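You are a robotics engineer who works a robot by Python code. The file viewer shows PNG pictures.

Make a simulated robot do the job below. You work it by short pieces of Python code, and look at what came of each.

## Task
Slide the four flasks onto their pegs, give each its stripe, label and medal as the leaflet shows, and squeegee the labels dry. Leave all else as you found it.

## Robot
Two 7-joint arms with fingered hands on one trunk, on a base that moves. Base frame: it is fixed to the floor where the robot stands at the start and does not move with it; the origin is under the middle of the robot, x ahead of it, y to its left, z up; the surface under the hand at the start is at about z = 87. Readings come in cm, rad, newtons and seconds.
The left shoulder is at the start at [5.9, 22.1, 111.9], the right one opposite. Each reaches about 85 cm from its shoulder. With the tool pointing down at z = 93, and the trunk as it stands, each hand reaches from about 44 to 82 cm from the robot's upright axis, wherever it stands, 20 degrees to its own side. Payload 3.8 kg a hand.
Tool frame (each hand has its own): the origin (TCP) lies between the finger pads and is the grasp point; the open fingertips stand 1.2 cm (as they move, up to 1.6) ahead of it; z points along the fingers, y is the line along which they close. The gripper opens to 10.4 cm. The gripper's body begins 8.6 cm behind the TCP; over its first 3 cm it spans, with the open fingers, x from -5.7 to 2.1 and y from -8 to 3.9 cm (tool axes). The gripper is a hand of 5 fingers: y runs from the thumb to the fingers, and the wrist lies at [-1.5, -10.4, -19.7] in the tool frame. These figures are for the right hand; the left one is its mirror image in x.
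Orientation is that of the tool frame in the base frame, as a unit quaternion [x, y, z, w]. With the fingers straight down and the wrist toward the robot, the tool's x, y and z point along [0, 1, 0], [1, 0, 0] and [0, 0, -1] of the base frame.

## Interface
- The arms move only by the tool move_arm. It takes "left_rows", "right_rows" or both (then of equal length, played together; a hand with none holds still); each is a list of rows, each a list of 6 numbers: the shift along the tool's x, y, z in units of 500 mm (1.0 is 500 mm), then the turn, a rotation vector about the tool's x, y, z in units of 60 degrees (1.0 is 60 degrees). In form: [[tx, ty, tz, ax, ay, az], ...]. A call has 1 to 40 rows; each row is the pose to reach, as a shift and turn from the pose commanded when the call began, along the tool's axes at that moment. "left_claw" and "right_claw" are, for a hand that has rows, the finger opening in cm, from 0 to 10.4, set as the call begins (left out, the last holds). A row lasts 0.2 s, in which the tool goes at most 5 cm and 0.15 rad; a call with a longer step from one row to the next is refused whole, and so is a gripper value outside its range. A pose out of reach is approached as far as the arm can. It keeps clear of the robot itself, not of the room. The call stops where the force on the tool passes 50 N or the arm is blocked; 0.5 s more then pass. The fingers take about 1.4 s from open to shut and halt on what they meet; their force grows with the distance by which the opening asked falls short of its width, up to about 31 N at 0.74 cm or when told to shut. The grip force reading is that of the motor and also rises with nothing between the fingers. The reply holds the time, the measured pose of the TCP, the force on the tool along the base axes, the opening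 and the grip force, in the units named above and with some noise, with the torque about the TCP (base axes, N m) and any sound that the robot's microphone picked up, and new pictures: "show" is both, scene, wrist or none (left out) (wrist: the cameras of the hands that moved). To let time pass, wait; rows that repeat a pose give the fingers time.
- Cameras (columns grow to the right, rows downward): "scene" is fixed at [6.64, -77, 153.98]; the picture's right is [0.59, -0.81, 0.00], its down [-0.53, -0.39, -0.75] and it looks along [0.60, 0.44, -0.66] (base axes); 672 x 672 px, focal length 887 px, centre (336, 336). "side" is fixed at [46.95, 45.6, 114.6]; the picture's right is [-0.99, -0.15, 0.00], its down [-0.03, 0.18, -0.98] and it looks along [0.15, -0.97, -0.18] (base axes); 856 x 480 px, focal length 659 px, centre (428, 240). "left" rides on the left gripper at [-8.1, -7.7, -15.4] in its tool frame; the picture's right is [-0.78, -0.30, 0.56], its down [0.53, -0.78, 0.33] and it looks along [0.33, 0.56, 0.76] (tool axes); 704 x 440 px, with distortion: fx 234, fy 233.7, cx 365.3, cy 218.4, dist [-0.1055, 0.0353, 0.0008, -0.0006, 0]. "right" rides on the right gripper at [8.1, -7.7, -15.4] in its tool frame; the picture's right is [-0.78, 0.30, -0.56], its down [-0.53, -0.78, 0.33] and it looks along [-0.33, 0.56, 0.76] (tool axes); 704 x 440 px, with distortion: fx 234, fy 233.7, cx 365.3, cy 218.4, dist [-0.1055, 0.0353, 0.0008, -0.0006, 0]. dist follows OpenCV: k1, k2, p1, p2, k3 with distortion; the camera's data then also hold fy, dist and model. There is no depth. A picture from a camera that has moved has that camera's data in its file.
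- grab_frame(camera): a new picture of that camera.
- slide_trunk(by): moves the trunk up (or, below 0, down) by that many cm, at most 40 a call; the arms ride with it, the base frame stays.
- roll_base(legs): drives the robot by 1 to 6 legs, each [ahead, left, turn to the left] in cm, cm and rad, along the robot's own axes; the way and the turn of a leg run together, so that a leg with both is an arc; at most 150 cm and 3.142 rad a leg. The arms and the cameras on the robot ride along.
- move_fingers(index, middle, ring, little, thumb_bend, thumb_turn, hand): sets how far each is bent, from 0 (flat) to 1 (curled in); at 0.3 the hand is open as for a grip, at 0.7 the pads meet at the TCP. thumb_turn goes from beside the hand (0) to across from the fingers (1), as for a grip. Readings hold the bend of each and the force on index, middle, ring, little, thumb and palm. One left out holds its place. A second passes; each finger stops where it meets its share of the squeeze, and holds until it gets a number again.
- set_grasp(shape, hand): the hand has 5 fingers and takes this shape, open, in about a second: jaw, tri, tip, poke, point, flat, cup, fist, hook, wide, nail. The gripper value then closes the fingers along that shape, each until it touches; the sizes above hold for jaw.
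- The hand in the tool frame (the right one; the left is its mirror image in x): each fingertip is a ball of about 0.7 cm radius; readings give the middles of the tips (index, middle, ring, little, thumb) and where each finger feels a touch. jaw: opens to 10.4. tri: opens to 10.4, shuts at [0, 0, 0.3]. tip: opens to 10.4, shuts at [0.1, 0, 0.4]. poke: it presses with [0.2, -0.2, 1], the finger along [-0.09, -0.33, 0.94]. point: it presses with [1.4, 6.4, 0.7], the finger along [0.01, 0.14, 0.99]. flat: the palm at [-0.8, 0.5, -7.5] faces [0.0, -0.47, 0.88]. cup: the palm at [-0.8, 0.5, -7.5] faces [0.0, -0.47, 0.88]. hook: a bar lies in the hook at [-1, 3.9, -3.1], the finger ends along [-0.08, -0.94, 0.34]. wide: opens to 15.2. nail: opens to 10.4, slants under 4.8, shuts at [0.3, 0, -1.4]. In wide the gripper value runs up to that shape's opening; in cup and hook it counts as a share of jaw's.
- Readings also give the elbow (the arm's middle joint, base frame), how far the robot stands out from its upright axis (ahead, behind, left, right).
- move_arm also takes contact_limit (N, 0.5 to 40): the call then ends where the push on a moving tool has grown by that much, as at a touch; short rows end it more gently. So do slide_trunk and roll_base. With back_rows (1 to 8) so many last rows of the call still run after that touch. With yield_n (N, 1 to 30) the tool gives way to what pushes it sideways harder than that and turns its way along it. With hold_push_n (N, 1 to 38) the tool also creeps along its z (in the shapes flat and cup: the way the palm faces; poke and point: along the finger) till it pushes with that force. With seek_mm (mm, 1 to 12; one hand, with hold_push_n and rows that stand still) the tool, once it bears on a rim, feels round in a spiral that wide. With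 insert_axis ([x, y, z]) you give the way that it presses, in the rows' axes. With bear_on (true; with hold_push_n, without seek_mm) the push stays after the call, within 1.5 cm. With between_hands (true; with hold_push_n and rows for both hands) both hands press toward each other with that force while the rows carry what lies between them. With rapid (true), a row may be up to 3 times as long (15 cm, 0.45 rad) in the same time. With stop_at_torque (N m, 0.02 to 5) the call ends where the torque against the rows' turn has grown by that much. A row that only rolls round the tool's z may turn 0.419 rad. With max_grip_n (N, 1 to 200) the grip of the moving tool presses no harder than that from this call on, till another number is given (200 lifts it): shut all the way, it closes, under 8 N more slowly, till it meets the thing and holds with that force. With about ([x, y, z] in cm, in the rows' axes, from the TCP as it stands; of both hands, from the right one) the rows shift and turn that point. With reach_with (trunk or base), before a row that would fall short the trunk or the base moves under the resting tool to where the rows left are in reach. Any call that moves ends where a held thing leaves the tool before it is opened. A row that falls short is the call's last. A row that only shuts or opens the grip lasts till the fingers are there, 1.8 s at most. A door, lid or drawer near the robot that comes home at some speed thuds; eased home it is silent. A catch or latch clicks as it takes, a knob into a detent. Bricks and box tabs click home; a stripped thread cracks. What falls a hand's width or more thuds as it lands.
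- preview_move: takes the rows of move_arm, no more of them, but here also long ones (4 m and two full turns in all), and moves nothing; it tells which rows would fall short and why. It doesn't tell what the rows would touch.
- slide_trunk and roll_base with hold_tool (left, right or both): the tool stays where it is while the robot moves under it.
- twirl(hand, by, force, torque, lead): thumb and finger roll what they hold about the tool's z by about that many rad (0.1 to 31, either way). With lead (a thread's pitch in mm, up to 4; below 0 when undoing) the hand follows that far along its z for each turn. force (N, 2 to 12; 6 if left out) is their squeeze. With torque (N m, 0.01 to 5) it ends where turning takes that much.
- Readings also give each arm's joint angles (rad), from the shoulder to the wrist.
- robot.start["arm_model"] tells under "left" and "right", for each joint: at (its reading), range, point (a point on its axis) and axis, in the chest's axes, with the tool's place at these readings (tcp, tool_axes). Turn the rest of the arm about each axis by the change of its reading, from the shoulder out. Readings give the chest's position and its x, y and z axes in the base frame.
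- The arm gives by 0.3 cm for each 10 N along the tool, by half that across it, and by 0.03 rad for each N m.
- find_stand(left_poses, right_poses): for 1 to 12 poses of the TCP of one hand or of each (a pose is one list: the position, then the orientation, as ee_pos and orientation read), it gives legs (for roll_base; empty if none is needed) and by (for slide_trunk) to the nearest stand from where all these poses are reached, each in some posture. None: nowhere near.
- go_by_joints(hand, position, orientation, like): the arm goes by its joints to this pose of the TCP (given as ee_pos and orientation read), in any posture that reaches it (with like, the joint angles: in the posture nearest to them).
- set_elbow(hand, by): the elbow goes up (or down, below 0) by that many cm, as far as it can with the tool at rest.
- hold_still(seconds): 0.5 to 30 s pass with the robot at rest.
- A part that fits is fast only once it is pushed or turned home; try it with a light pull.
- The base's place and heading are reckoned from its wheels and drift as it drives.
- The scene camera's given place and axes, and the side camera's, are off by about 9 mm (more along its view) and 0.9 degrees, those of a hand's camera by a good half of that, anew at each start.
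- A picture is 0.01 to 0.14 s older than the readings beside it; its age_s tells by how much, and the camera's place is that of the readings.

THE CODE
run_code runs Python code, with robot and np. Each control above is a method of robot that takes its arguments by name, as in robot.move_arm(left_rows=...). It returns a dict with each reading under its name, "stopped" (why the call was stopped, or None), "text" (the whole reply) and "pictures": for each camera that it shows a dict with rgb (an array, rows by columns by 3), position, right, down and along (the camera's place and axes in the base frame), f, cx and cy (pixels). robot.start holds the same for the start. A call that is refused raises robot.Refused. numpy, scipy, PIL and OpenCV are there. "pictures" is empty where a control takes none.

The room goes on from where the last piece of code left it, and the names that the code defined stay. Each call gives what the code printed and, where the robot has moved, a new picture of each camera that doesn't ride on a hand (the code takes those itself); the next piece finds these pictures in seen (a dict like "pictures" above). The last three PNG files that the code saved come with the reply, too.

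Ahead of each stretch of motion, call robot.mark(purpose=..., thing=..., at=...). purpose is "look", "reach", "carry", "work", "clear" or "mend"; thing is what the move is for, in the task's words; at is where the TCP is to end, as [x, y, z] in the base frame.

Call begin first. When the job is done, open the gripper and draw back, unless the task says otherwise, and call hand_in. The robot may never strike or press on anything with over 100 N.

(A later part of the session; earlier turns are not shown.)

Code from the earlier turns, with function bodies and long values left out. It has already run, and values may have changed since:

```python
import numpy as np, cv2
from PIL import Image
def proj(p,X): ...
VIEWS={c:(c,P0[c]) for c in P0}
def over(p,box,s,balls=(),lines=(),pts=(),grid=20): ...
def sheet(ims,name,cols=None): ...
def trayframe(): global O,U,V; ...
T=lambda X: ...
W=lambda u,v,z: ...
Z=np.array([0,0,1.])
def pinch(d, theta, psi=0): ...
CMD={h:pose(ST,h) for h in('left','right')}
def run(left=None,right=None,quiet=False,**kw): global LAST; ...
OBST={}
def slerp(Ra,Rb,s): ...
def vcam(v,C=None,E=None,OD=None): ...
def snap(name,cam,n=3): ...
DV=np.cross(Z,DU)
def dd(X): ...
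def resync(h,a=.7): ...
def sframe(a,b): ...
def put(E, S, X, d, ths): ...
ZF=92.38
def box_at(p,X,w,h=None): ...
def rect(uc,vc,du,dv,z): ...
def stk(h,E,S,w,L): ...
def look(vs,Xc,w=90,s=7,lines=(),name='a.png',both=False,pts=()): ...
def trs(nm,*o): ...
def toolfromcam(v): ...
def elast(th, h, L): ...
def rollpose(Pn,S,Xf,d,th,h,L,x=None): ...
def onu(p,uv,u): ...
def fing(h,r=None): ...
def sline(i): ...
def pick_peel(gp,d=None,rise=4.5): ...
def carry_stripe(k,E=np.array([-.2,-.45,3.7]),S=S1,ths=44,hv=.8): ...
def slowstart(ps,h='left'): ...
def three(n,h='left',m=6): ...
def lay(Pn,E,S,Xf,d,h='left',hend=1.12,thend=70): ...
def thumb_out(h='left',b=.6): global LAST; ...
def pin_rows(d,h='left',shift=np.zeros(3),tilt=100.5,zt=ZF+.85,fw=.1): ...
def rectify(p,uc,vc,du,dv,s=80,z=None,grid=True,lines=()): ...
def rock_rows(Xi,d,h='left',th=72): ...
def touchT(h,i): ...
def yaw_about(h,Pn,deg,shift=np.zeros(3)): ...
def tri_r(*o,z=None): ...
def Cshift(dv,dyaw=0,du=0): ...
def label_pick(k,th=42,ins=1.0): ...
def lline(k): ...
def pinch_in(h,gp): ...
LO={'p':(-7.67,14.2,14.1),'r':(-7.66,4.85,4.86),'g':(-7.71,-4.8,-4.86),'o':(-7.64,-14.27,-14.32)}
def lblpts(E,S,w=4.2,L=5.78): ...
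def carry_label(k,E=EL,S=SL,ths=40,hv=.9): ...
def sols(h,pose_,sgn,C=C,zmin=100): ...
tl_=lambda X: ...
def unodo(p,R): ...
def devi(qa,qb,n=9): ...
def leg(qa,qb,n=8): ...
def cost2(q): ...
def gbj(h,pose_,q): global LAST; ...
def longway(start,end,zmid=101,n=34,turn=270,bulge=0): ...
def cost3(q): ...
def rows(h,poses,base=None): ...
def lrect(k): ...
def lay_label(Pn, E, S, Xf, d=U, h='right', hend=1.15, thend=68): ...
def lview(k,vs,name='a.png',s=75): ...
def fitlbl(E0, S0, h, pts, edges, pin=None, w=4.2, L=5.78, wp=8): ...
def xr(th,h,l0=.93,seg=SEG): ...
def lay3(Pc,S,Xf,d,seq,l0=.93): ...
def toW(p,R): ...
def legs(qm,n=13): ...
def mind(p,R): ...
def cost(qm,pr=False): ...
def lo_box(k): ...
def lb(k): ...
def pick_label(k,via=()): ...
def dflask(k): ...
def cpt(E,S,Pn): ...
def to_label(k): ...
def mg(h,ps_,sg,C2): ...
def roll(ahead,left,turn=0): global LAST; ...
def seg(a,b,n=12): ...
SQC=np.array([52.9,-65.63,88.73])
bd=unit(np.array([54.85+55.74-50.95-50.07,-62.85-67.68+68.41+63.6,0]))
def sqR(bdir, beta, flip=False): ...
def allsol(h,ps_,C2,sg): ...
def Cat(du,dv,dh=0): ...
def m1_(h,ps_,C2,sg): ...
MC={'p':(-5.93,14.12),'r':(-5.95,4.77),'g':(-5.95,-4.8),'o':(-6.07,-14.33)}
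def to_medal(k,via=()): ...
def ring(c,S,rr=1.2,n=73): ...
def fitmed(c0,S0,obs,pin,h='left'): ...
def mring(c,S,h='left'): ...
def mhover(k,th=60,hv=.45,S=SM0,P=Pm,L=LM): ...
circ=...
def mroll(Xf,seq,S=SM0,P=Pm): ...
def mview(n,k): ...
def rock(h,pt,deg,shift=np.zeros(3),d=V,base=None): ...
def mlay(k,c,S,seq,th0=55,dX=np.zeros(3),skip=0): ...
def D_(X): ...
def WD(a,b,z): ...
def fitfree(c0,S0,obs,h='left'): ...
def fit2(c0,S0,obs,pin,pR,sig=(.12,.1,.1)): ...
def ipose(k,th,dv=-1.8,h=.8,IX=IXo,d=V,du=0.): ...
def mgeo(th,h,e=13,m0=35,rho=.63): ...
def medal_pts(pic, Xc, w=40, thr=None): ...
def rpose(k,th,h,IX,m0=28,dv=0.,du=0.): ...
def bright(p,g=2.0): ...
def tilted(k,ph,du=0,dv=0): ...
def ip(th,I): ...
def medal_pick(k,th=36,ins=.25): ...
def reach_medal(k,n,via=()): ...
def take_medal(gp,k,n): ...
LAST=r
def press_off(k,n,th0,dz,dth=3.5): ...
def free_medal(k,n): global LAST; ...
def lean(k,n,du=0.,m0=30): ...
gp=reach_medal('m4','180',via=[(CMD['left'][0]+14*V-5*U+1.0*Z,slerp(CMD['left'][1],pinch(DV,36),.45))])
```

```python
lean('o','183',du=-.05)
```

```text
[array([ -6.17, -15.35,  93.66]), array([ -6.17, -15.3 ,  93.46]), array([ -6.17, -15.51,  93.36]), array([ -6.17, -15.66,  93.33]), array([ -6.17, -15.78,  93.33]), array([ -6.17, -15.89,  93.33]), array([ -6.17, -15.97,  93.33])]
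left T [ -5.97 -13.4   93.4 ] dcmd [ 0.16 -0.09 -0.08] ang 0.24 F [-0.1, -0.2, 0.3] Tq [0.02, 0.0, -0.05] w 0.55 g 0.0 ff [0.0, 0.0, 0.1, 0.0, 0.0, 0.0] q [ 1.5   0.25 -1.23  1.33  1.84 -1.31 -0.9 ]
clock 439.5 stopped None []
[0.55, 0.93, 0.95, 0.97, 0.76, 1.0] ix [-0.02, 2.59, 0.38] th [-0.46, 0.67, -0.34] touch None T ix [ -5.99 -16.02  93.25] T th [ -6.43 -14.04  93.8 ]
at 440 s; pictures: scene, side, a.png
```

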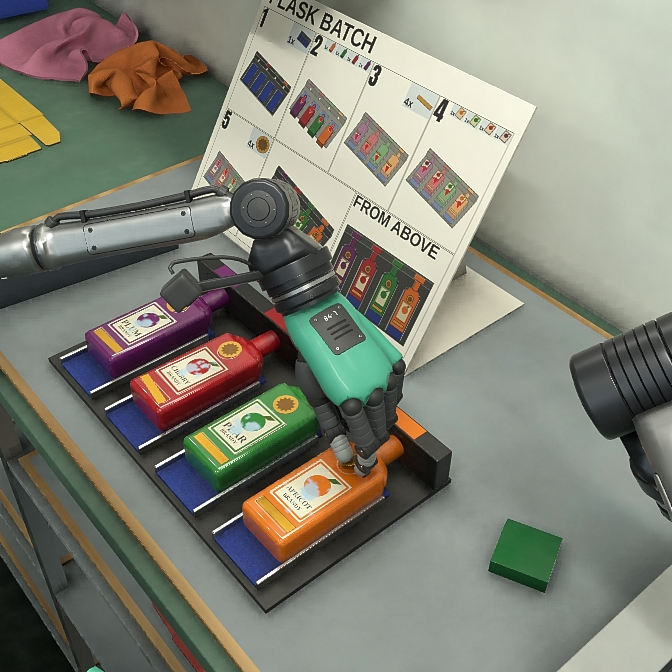

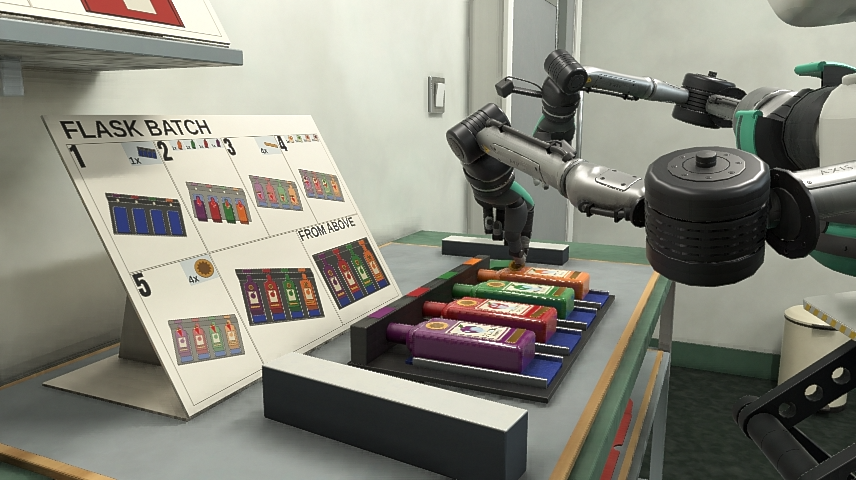

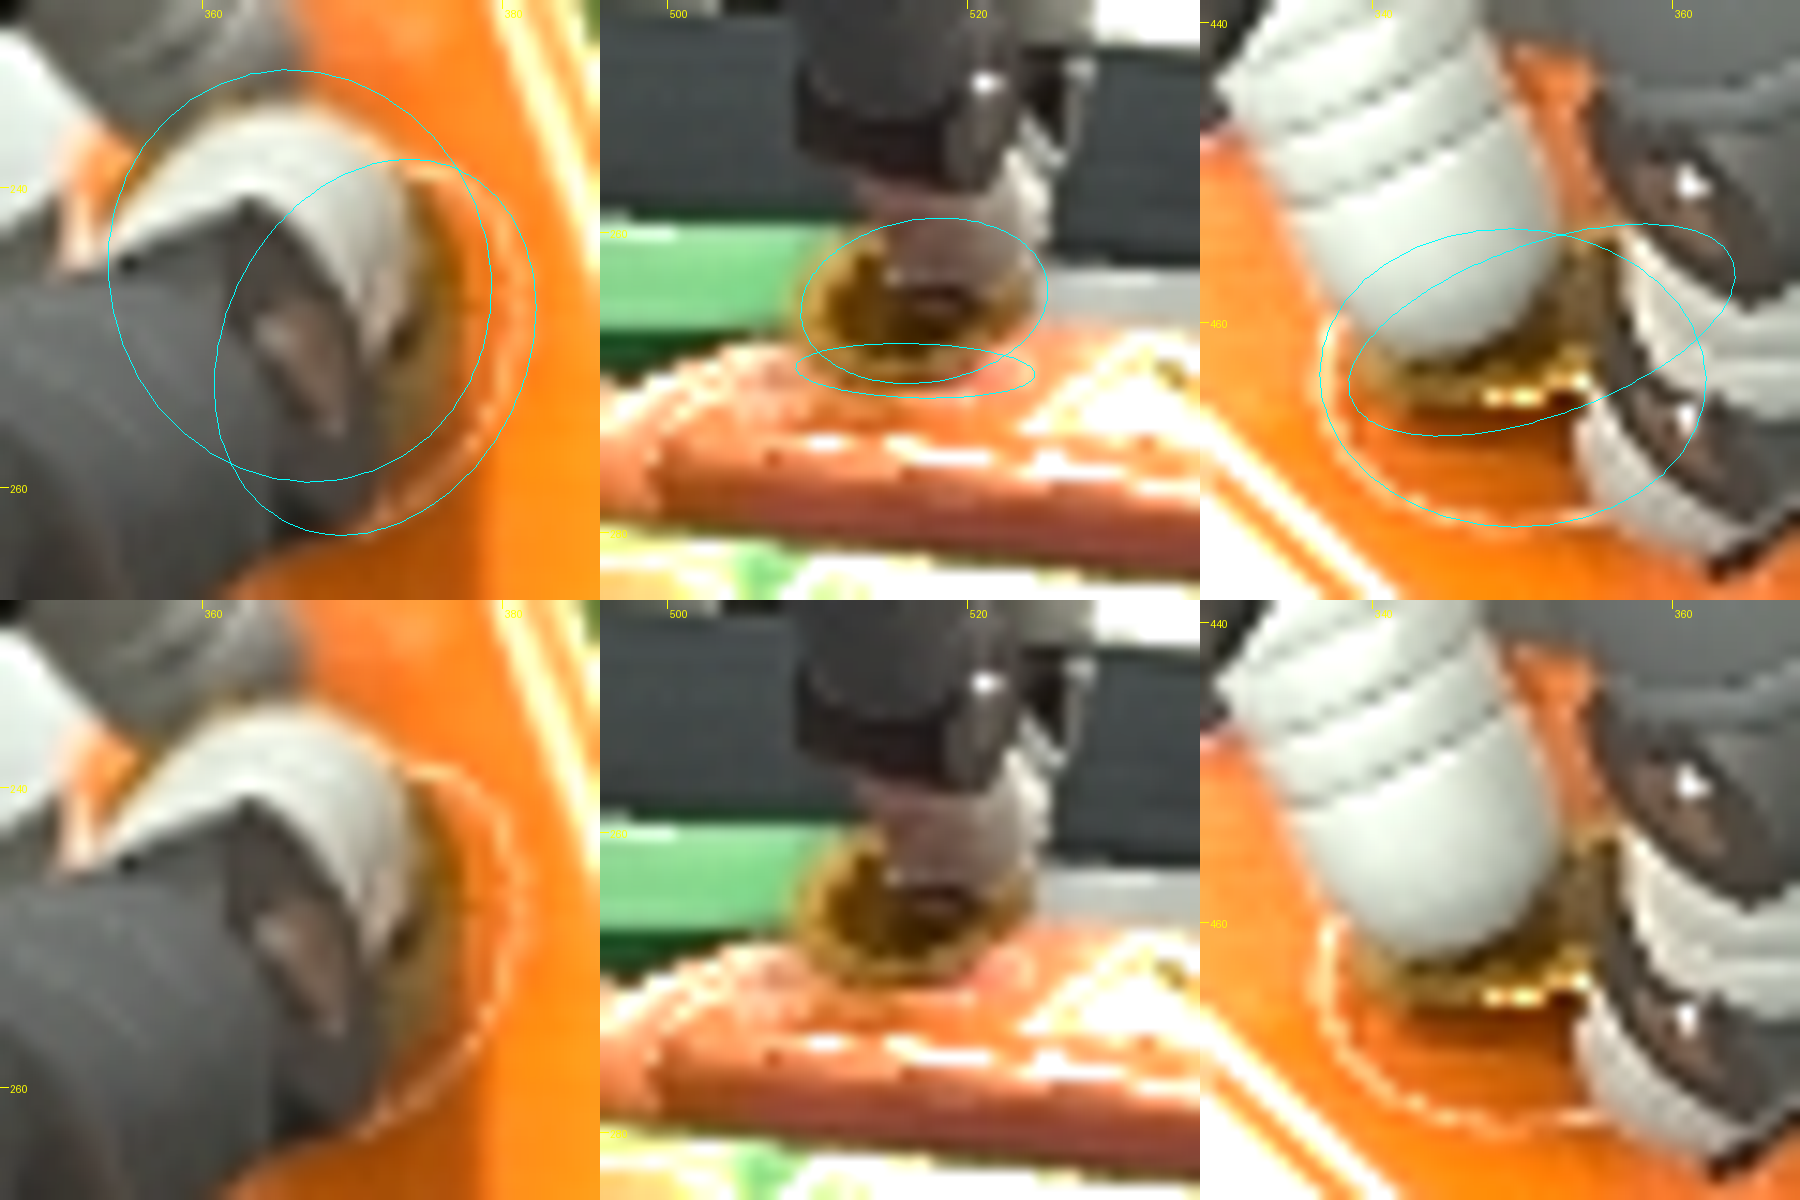

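```python
IX=np.array(LAST['left_fingertips'][0]); p0,R0=CMD['left']; I0=p0+R0@IX; t0=T(I0); print(t0)
ps=[ip(th,W(t0[0]+du,t0[1]+dv,ZF+h)) for th,du,dv,h in ((99,-.14,-.03,.97),(104,-.18,-.07,.97),(109,-.18,-.1,.94),(113,-.18,-.11,.9))]
robot.mark(purpose='work',thing='medal',at=list(np.round(ps[-1][0],1)))
r=run(left=ps,contact_limit=8); fing('left'); print(touchT('left',4))
vs=three('184','left',m=4); l,d,s=vs
cv=look([bright(x,1.3) for x in vs],W(MC['o'][0],MC['o'][1],92.8),w=50,s=12,lines=[circ('o')],both=True)
```

```text
[ -6.17 -15.97  93.33]
left T [ -6.36 -13.54  92.55] dcmd [-0.03  0.01 -0.07] ang 0.12 F [0.2, -0.3, 0.2] Tq [-0.02, 0.05, 0.0] w 0.47 g 0.1 ff [0.1, 0.1, 0.1, 0.0, 0.6, 0.0] q [ 1.32  0.32 -1.1   1.34  2.   -1.22 -1.1 ]
clock 440.9 stopped None []
[0.55, 0.93, 0.95, 0.97, 0.79, 1.0] ix [-0.02, 2.59, 0.38] th [-0.49, 0.78, -0.33] touch [None, None, None, None, [-0.75, 0.71, 0.58]] T ix [ -6.38 -16.08  93.21] T th [ -6.85 -14.13  93.16]
[ -7.11 -14.43  92.3 ]
at 441 s; pictures: scene, side, a.png
```

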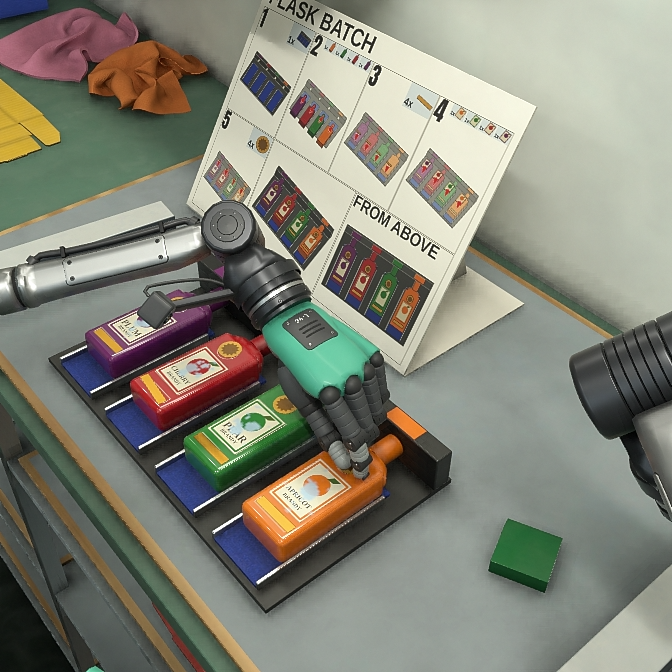

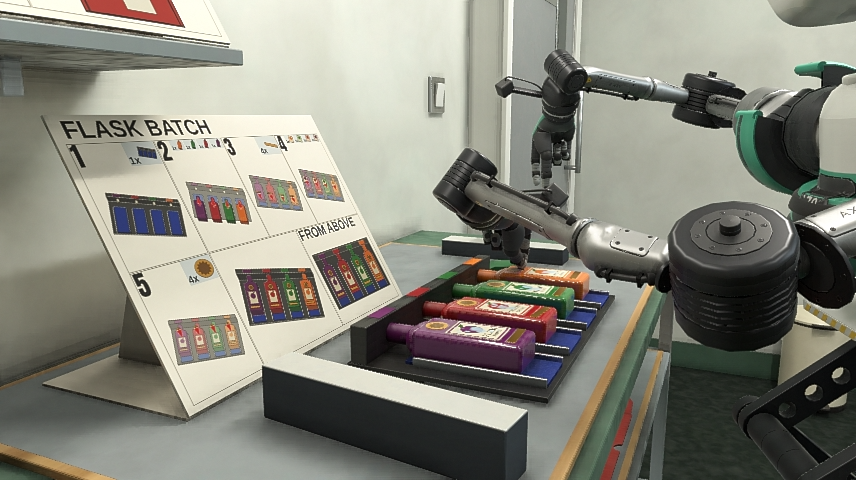

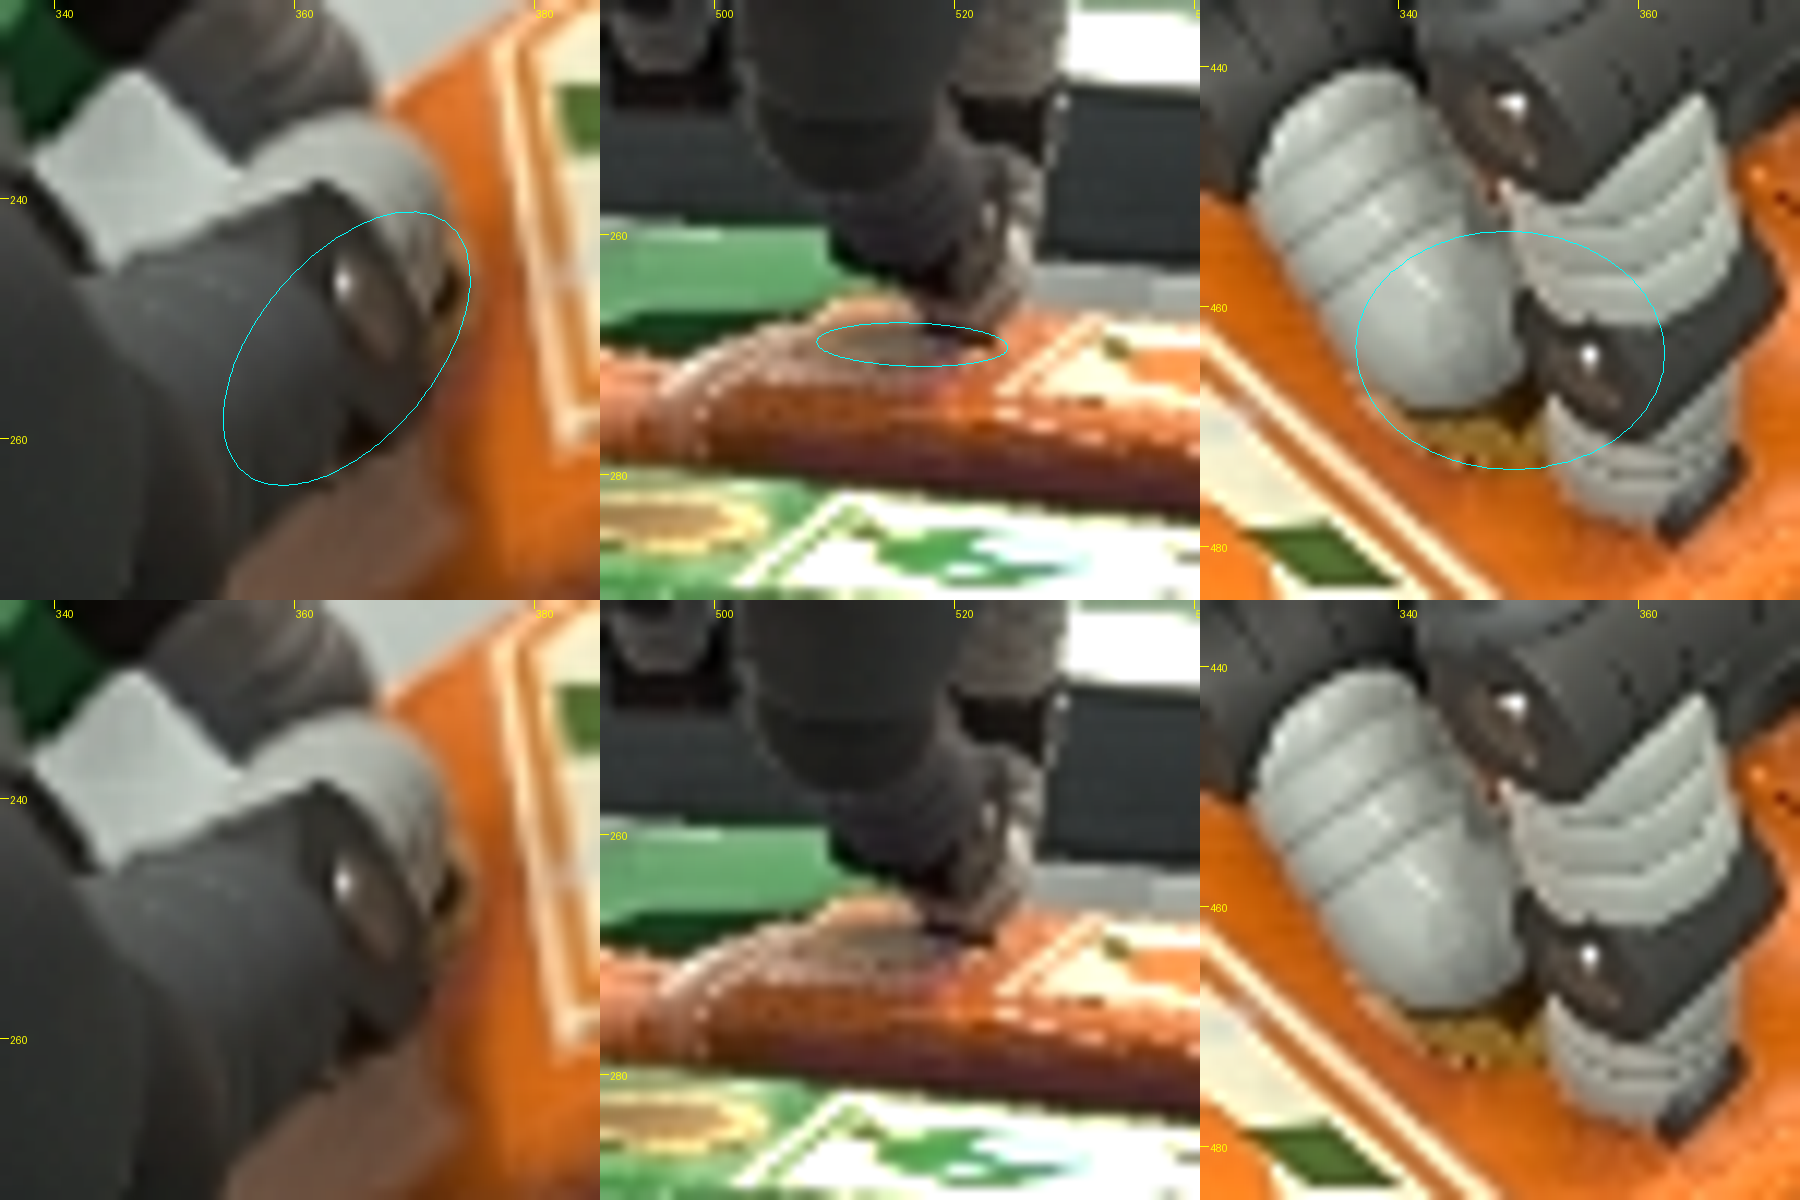

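```python
p0,R0=CMD['left']; I0=p0+R0@IX
ps=[ip(113,I0+.3*U+.1*Z),ip(115,I0+.65*U+.03*Z),ip(118,I0+.85*U-.13*Z),ip(118,I0+1.25*U-.13*Z)]
robot.mark(purpose='work',thing='medal',at=list(np.round(ps[-1][0],1)))
r=run(left=ps); fing('left'); print(touchT('left',4))
ps=[ip(114,I0+1.2*U+.8*Z),ip(107,I0+.9*U+2.4*Z+.8*V),ip(99,I0+4.2*Z+2.8*V)]
robot.mark(purpose='clear',thing='medal',at=list(np.round(ps[-1][0],1)))
r=run(left=ps)
vs=three('185','left',m=4)
sheet([rectify(p,-7,MC['o'][1],8,6,100,z=ZF+.05,lines=[circ('o'),lo_box('o')]) for p in vs],'b.png')
```

```text
left T [ -5.04 -13.69  92.25] dcmd [ 0.02 -0.08 -0.02] ang 0.13 F [-0.1, -1.1, 3.6] Tq [-0.02, 0.02, -0.01] w 0.31 g 1.4 ff [0.0, 0.1, 0.0, 0.0, 2.9, 0.0] q [ 1.28  0.28 -1.06  1.25  2.05 -1.23 -1.2 ]
clock 442.3 stopped None []
[0.55, 0.93, 0.95, 0.97, 0.8, 1.0] ix [-0.02, 2.59, 0.38] th [-0.29, 1.1, -0.52] touch [None, None, None, None, [-0.75, 0.96, 0.47]] T ix [ -5.06 -16.16  93.13] T th [ -5.33 -14.42  93.22]
[ -5.79 -14.76  92.28]
left T [ -6.48 -10.61  97.46] dcmd [-0.13  0.09  0.01] ang 0.27 F [-0.1, -0.1, -0.9] Tq [0.0, -0.01, 0.01] w 0.62 g 0.1 ff [0.0, 0.0, 0.0, 0.0, 0.0, 0.1] q [ 1.53  0.33 -1.17  1.36  1.93 -1.35 -0.93]
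clock 443.6 stopped None []
at 444 s; pictures: scene, side, b.png
```

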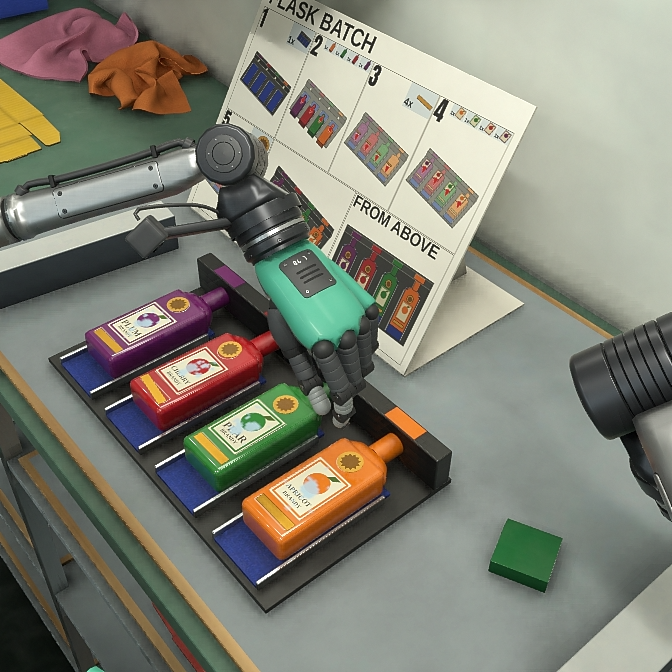

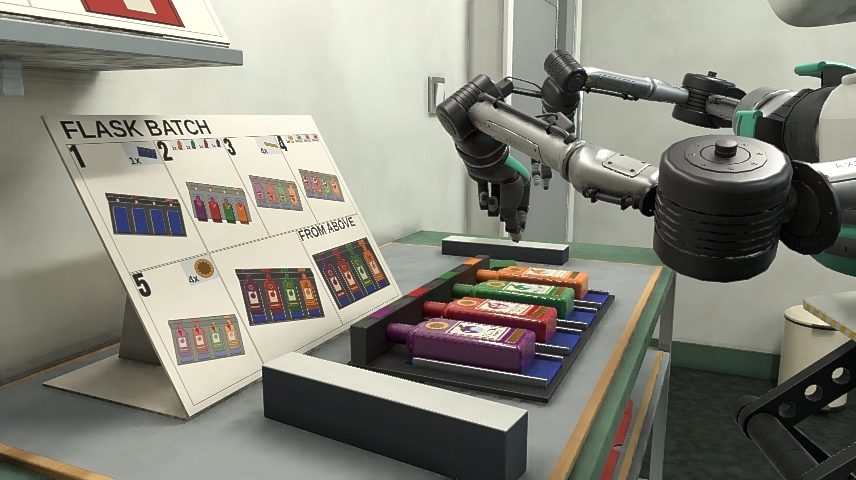

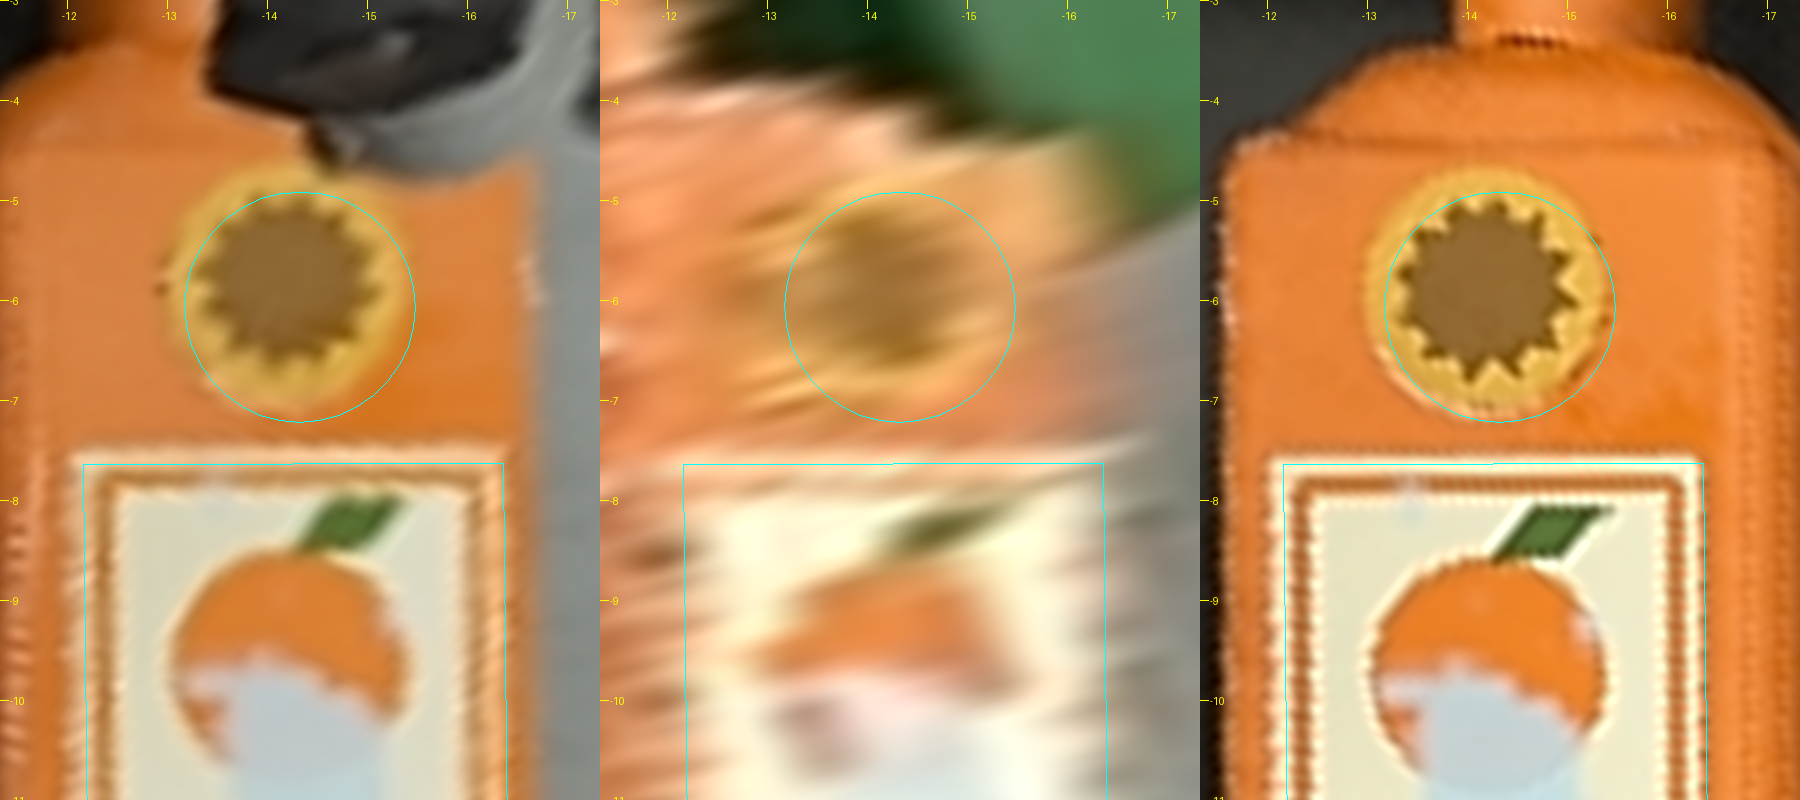

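```python
s=snap('s186','scene',10); rgt=snap('r186','right',8)
sheet([rectify(s,-10.5,LO[k][1],13,6.5,70,z=ZF+.05) for k in 'prgo'],'a.png')
Xq=np.array(SQC); 
ims=[over(s,box_at(s,Xq,110),8),over(rgt,box_at(rgt,Xq,80),11)]
sheet(ims,'b.png',2)
Image.fromarray(rgt['rgb']).resize((1408,880),Image.LANCZOS).save('c.png')
print(SQC,bd,T(Xq)); print([k for k in OBST])
```

```text
[ 52.9  -65.63  88.73] [0.99 0.15 0.  ] [  1.32 -29.21  88.73]
['table', 'wall', 'tray', 'disp', 'lstand', 'squeegee', 'leaflet', 'fr', 'nr', 'fp', 'np', 'fg', 'ng', 'fo', 'no']
at 444 s; pictures: a.png, b.png, c.png
```

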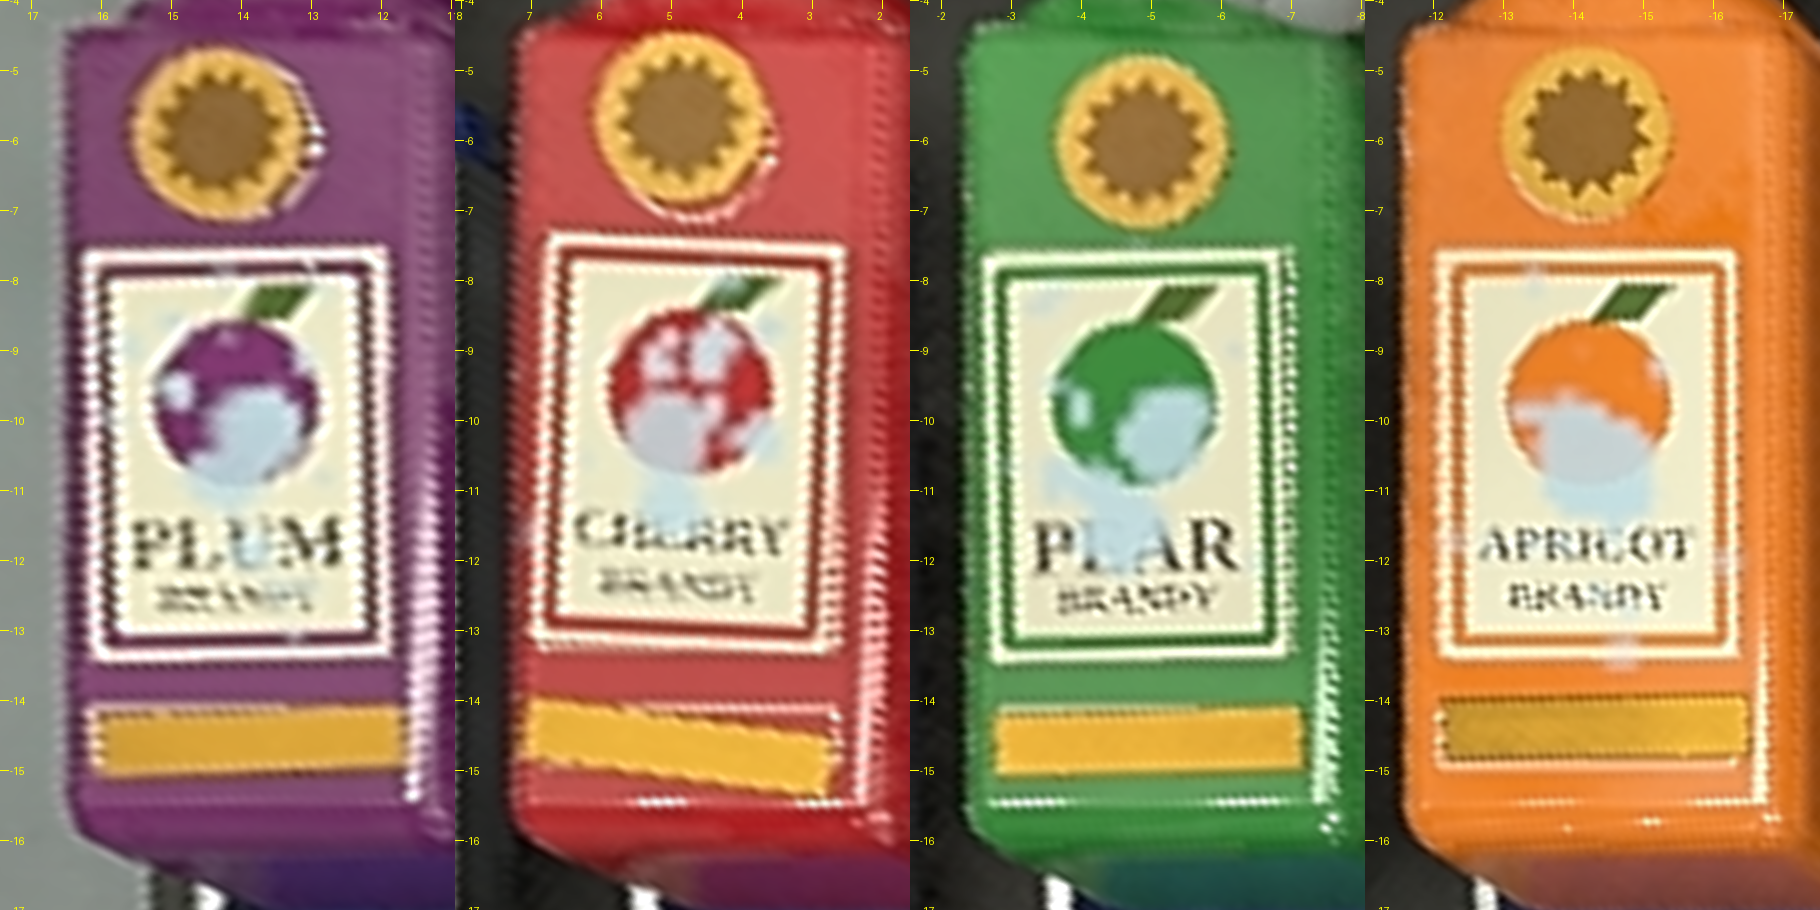

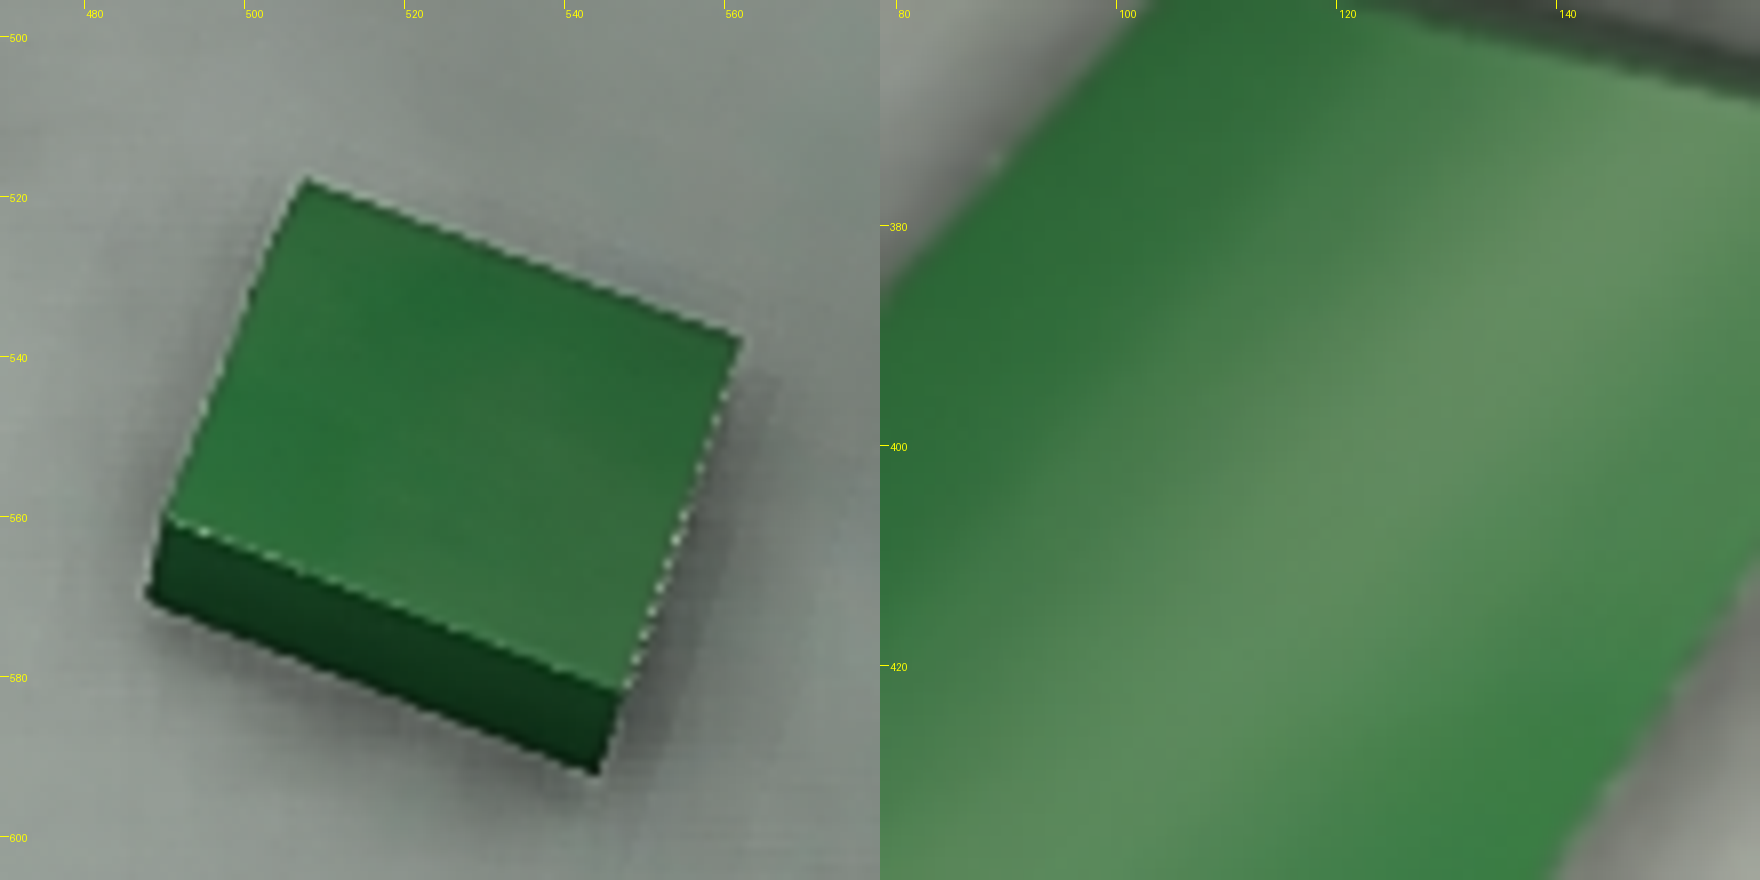

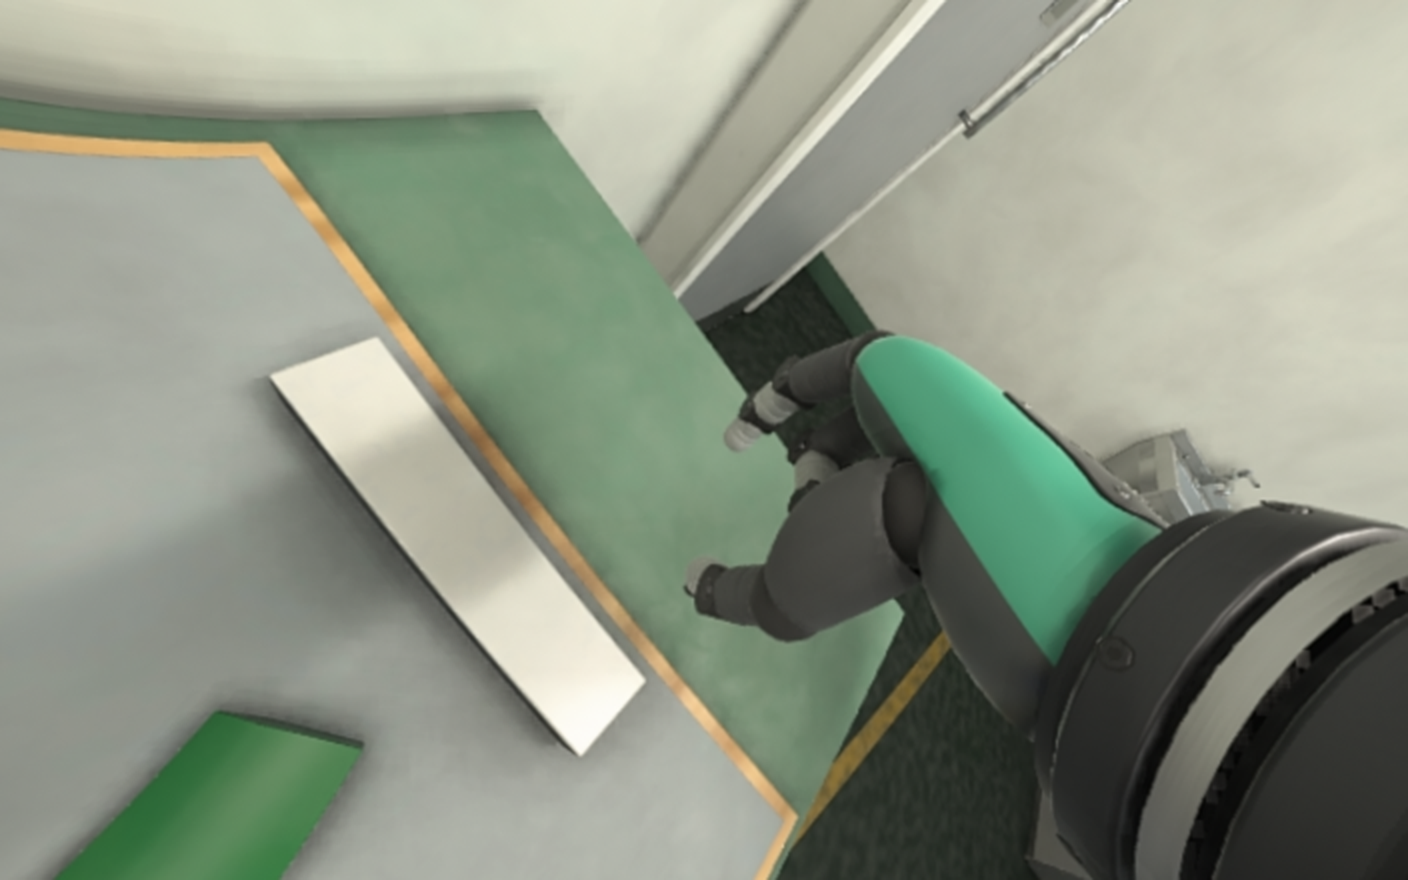

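```python
def sq_lines(c=np.array(SQC),b=bd,n=Z,L0=-2.425,L1=2.425,E=3.8,w=2.45,t=.75):
    s_=np.cross(n,b); P=lambda x,y,z:c+x*b+y*s_+z*n
    prof=[(L0,-t),(L0,t),(L1,t),(E,0),(L1,-t),(L0,-t)]
    return [[P(x,y,z) for x,z in prof] for y in(-w,w)]+[[P(x,-w,z),P(x,w,z)] for x,z in prof[:-1]]
cands=[]
for n,(cam,p) in VIEWS.items():
    if cam in('left','right'):
        v=vcam(n); q=proj(v,Xq); dist=np.linalg.norm(v['position']-Xq)
        if (Xq-v['position'])@np.array(v['along'])>5 and 50<q[0]<654 and 50<q[1]<390 and dist<42: cands.append((round(dist),n,q.round(),(v['position']-Xq).round()))
print(sorted(cands,key=lambda x:x[0])[:30])
sheet([over(s,box_at(s,Xq,110),8,lines=sq_lines()),over(rgt,(0,300,220,440),4,lines=sq_lines())],'b.png',2)
```

```text
[(25, 'r11', array([645., 176.]), array([ 7., 15., 18.])), (28, 'r4', array([353., 113.]), array([11., 21., 15.])), (28, 'r6', array([468., 215.]), array([-1., 20., 20.])), (28, 'r106', array([112., 297.]), array([-12.,  10.,  23.])), (28, 'r107', array([104., 311.]), array([-12.,  10.,  23.])), (28, 'l181', array([248., 167.]), array([-12.,  12.,  22.])), (29, 'r3', array([321.,  94.]), array([ 6., 22., 18.])), (29, 'r84', array([220., 330.]), array([ -3., -22.,  19.])), (29, 'r121', array([332., 233.]), array([  5., -11.,  26.])), (30, 'r83', array([214., 337.]), array([ -4., -23.,  19.])), (30, 'r105', array([156., 250.]), array([-15.,  11.,  24.])), (31, 'r5', array([326., 134.]), array([11., 21., 20.])), (31, 'r119', array([267., 355.]), array([  2., -24.,  19.])), (31, 'l182', array([253., 159.]), array([-12.,  15.,  24.])), (32, 'r104', array([320., 365.]), array([  8., -24.,  19.])), (33, 'r120', array([298., 285.]), array([  3., -19.,  26.])), (33, 'l175', array([191.,  97.]), array([-10.,  22.,  23.])), (35,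 'r85', array([264., 238.]), array([ -3., -16.,  30.])), (35, 'l176', array([205.,  96.]), array([-10.,  24.,  24.])), (36, 'r19', array([355.,  51.]), array([ 9., 31., 16.])), (36, 'r20', array([366.,  69.]), array([11., 31., 16.])), (36, 'l72', array([237., 196.]), array([-21.,  17.,  24.])), (36, 'r111', array([350., 383.]), array([ 13., -27.,  19.])), (36, 'l183', array([320., 200.]), array([-8., 29., 20.])), (37, 'r18', array([344.,  60.]), array([ 8., 32., 17.])), (37, 'l74', array([271., 207.]), array([-20.,  23.,  22.])), (37, 'l75', array([271., 207.]), array([-20.,  23.,  22.])), (37, 'l184', array([338., 221.]), array([-8., 33., 15.])), (38, 'r2', array([355., 250.]), array([-30.,  13.,  19.])), (38, 'l73', array([270., 219.]), array([-20.,  23.,  22.]))]
at 444 s; pictures: b.png
```

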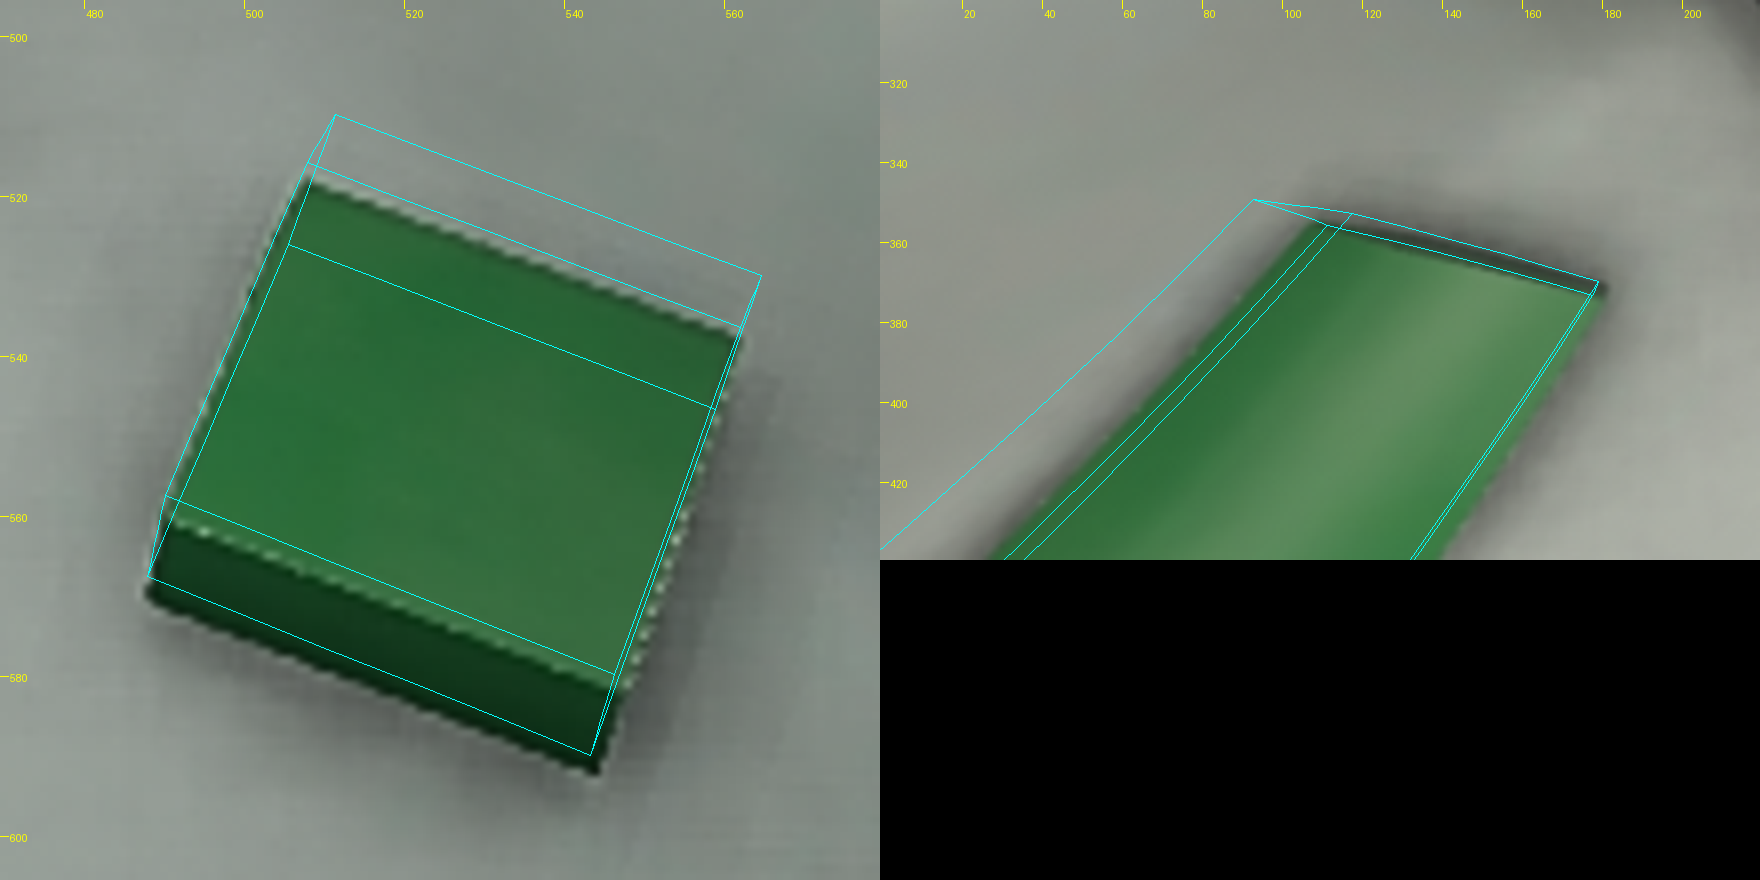

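```python
names=['r11','r4','r6','r5','r84','r121','r104','l184']
ims=[]
for n in names:
    v=bright(vcam(n),1.5); ims.append(over(v,box_at(v,Xq,76),6))
sheet(ims,'a.png',4)
ims=[]
for n in names:
    v=bright(vcam(n),1.5); ims.append(over(v,box_at(v,Xq,76),6,lines=sq_lines()))
sheet(ims,'b.png',4)
```

```text
at 444 s; pictures: a.png, b.png
```

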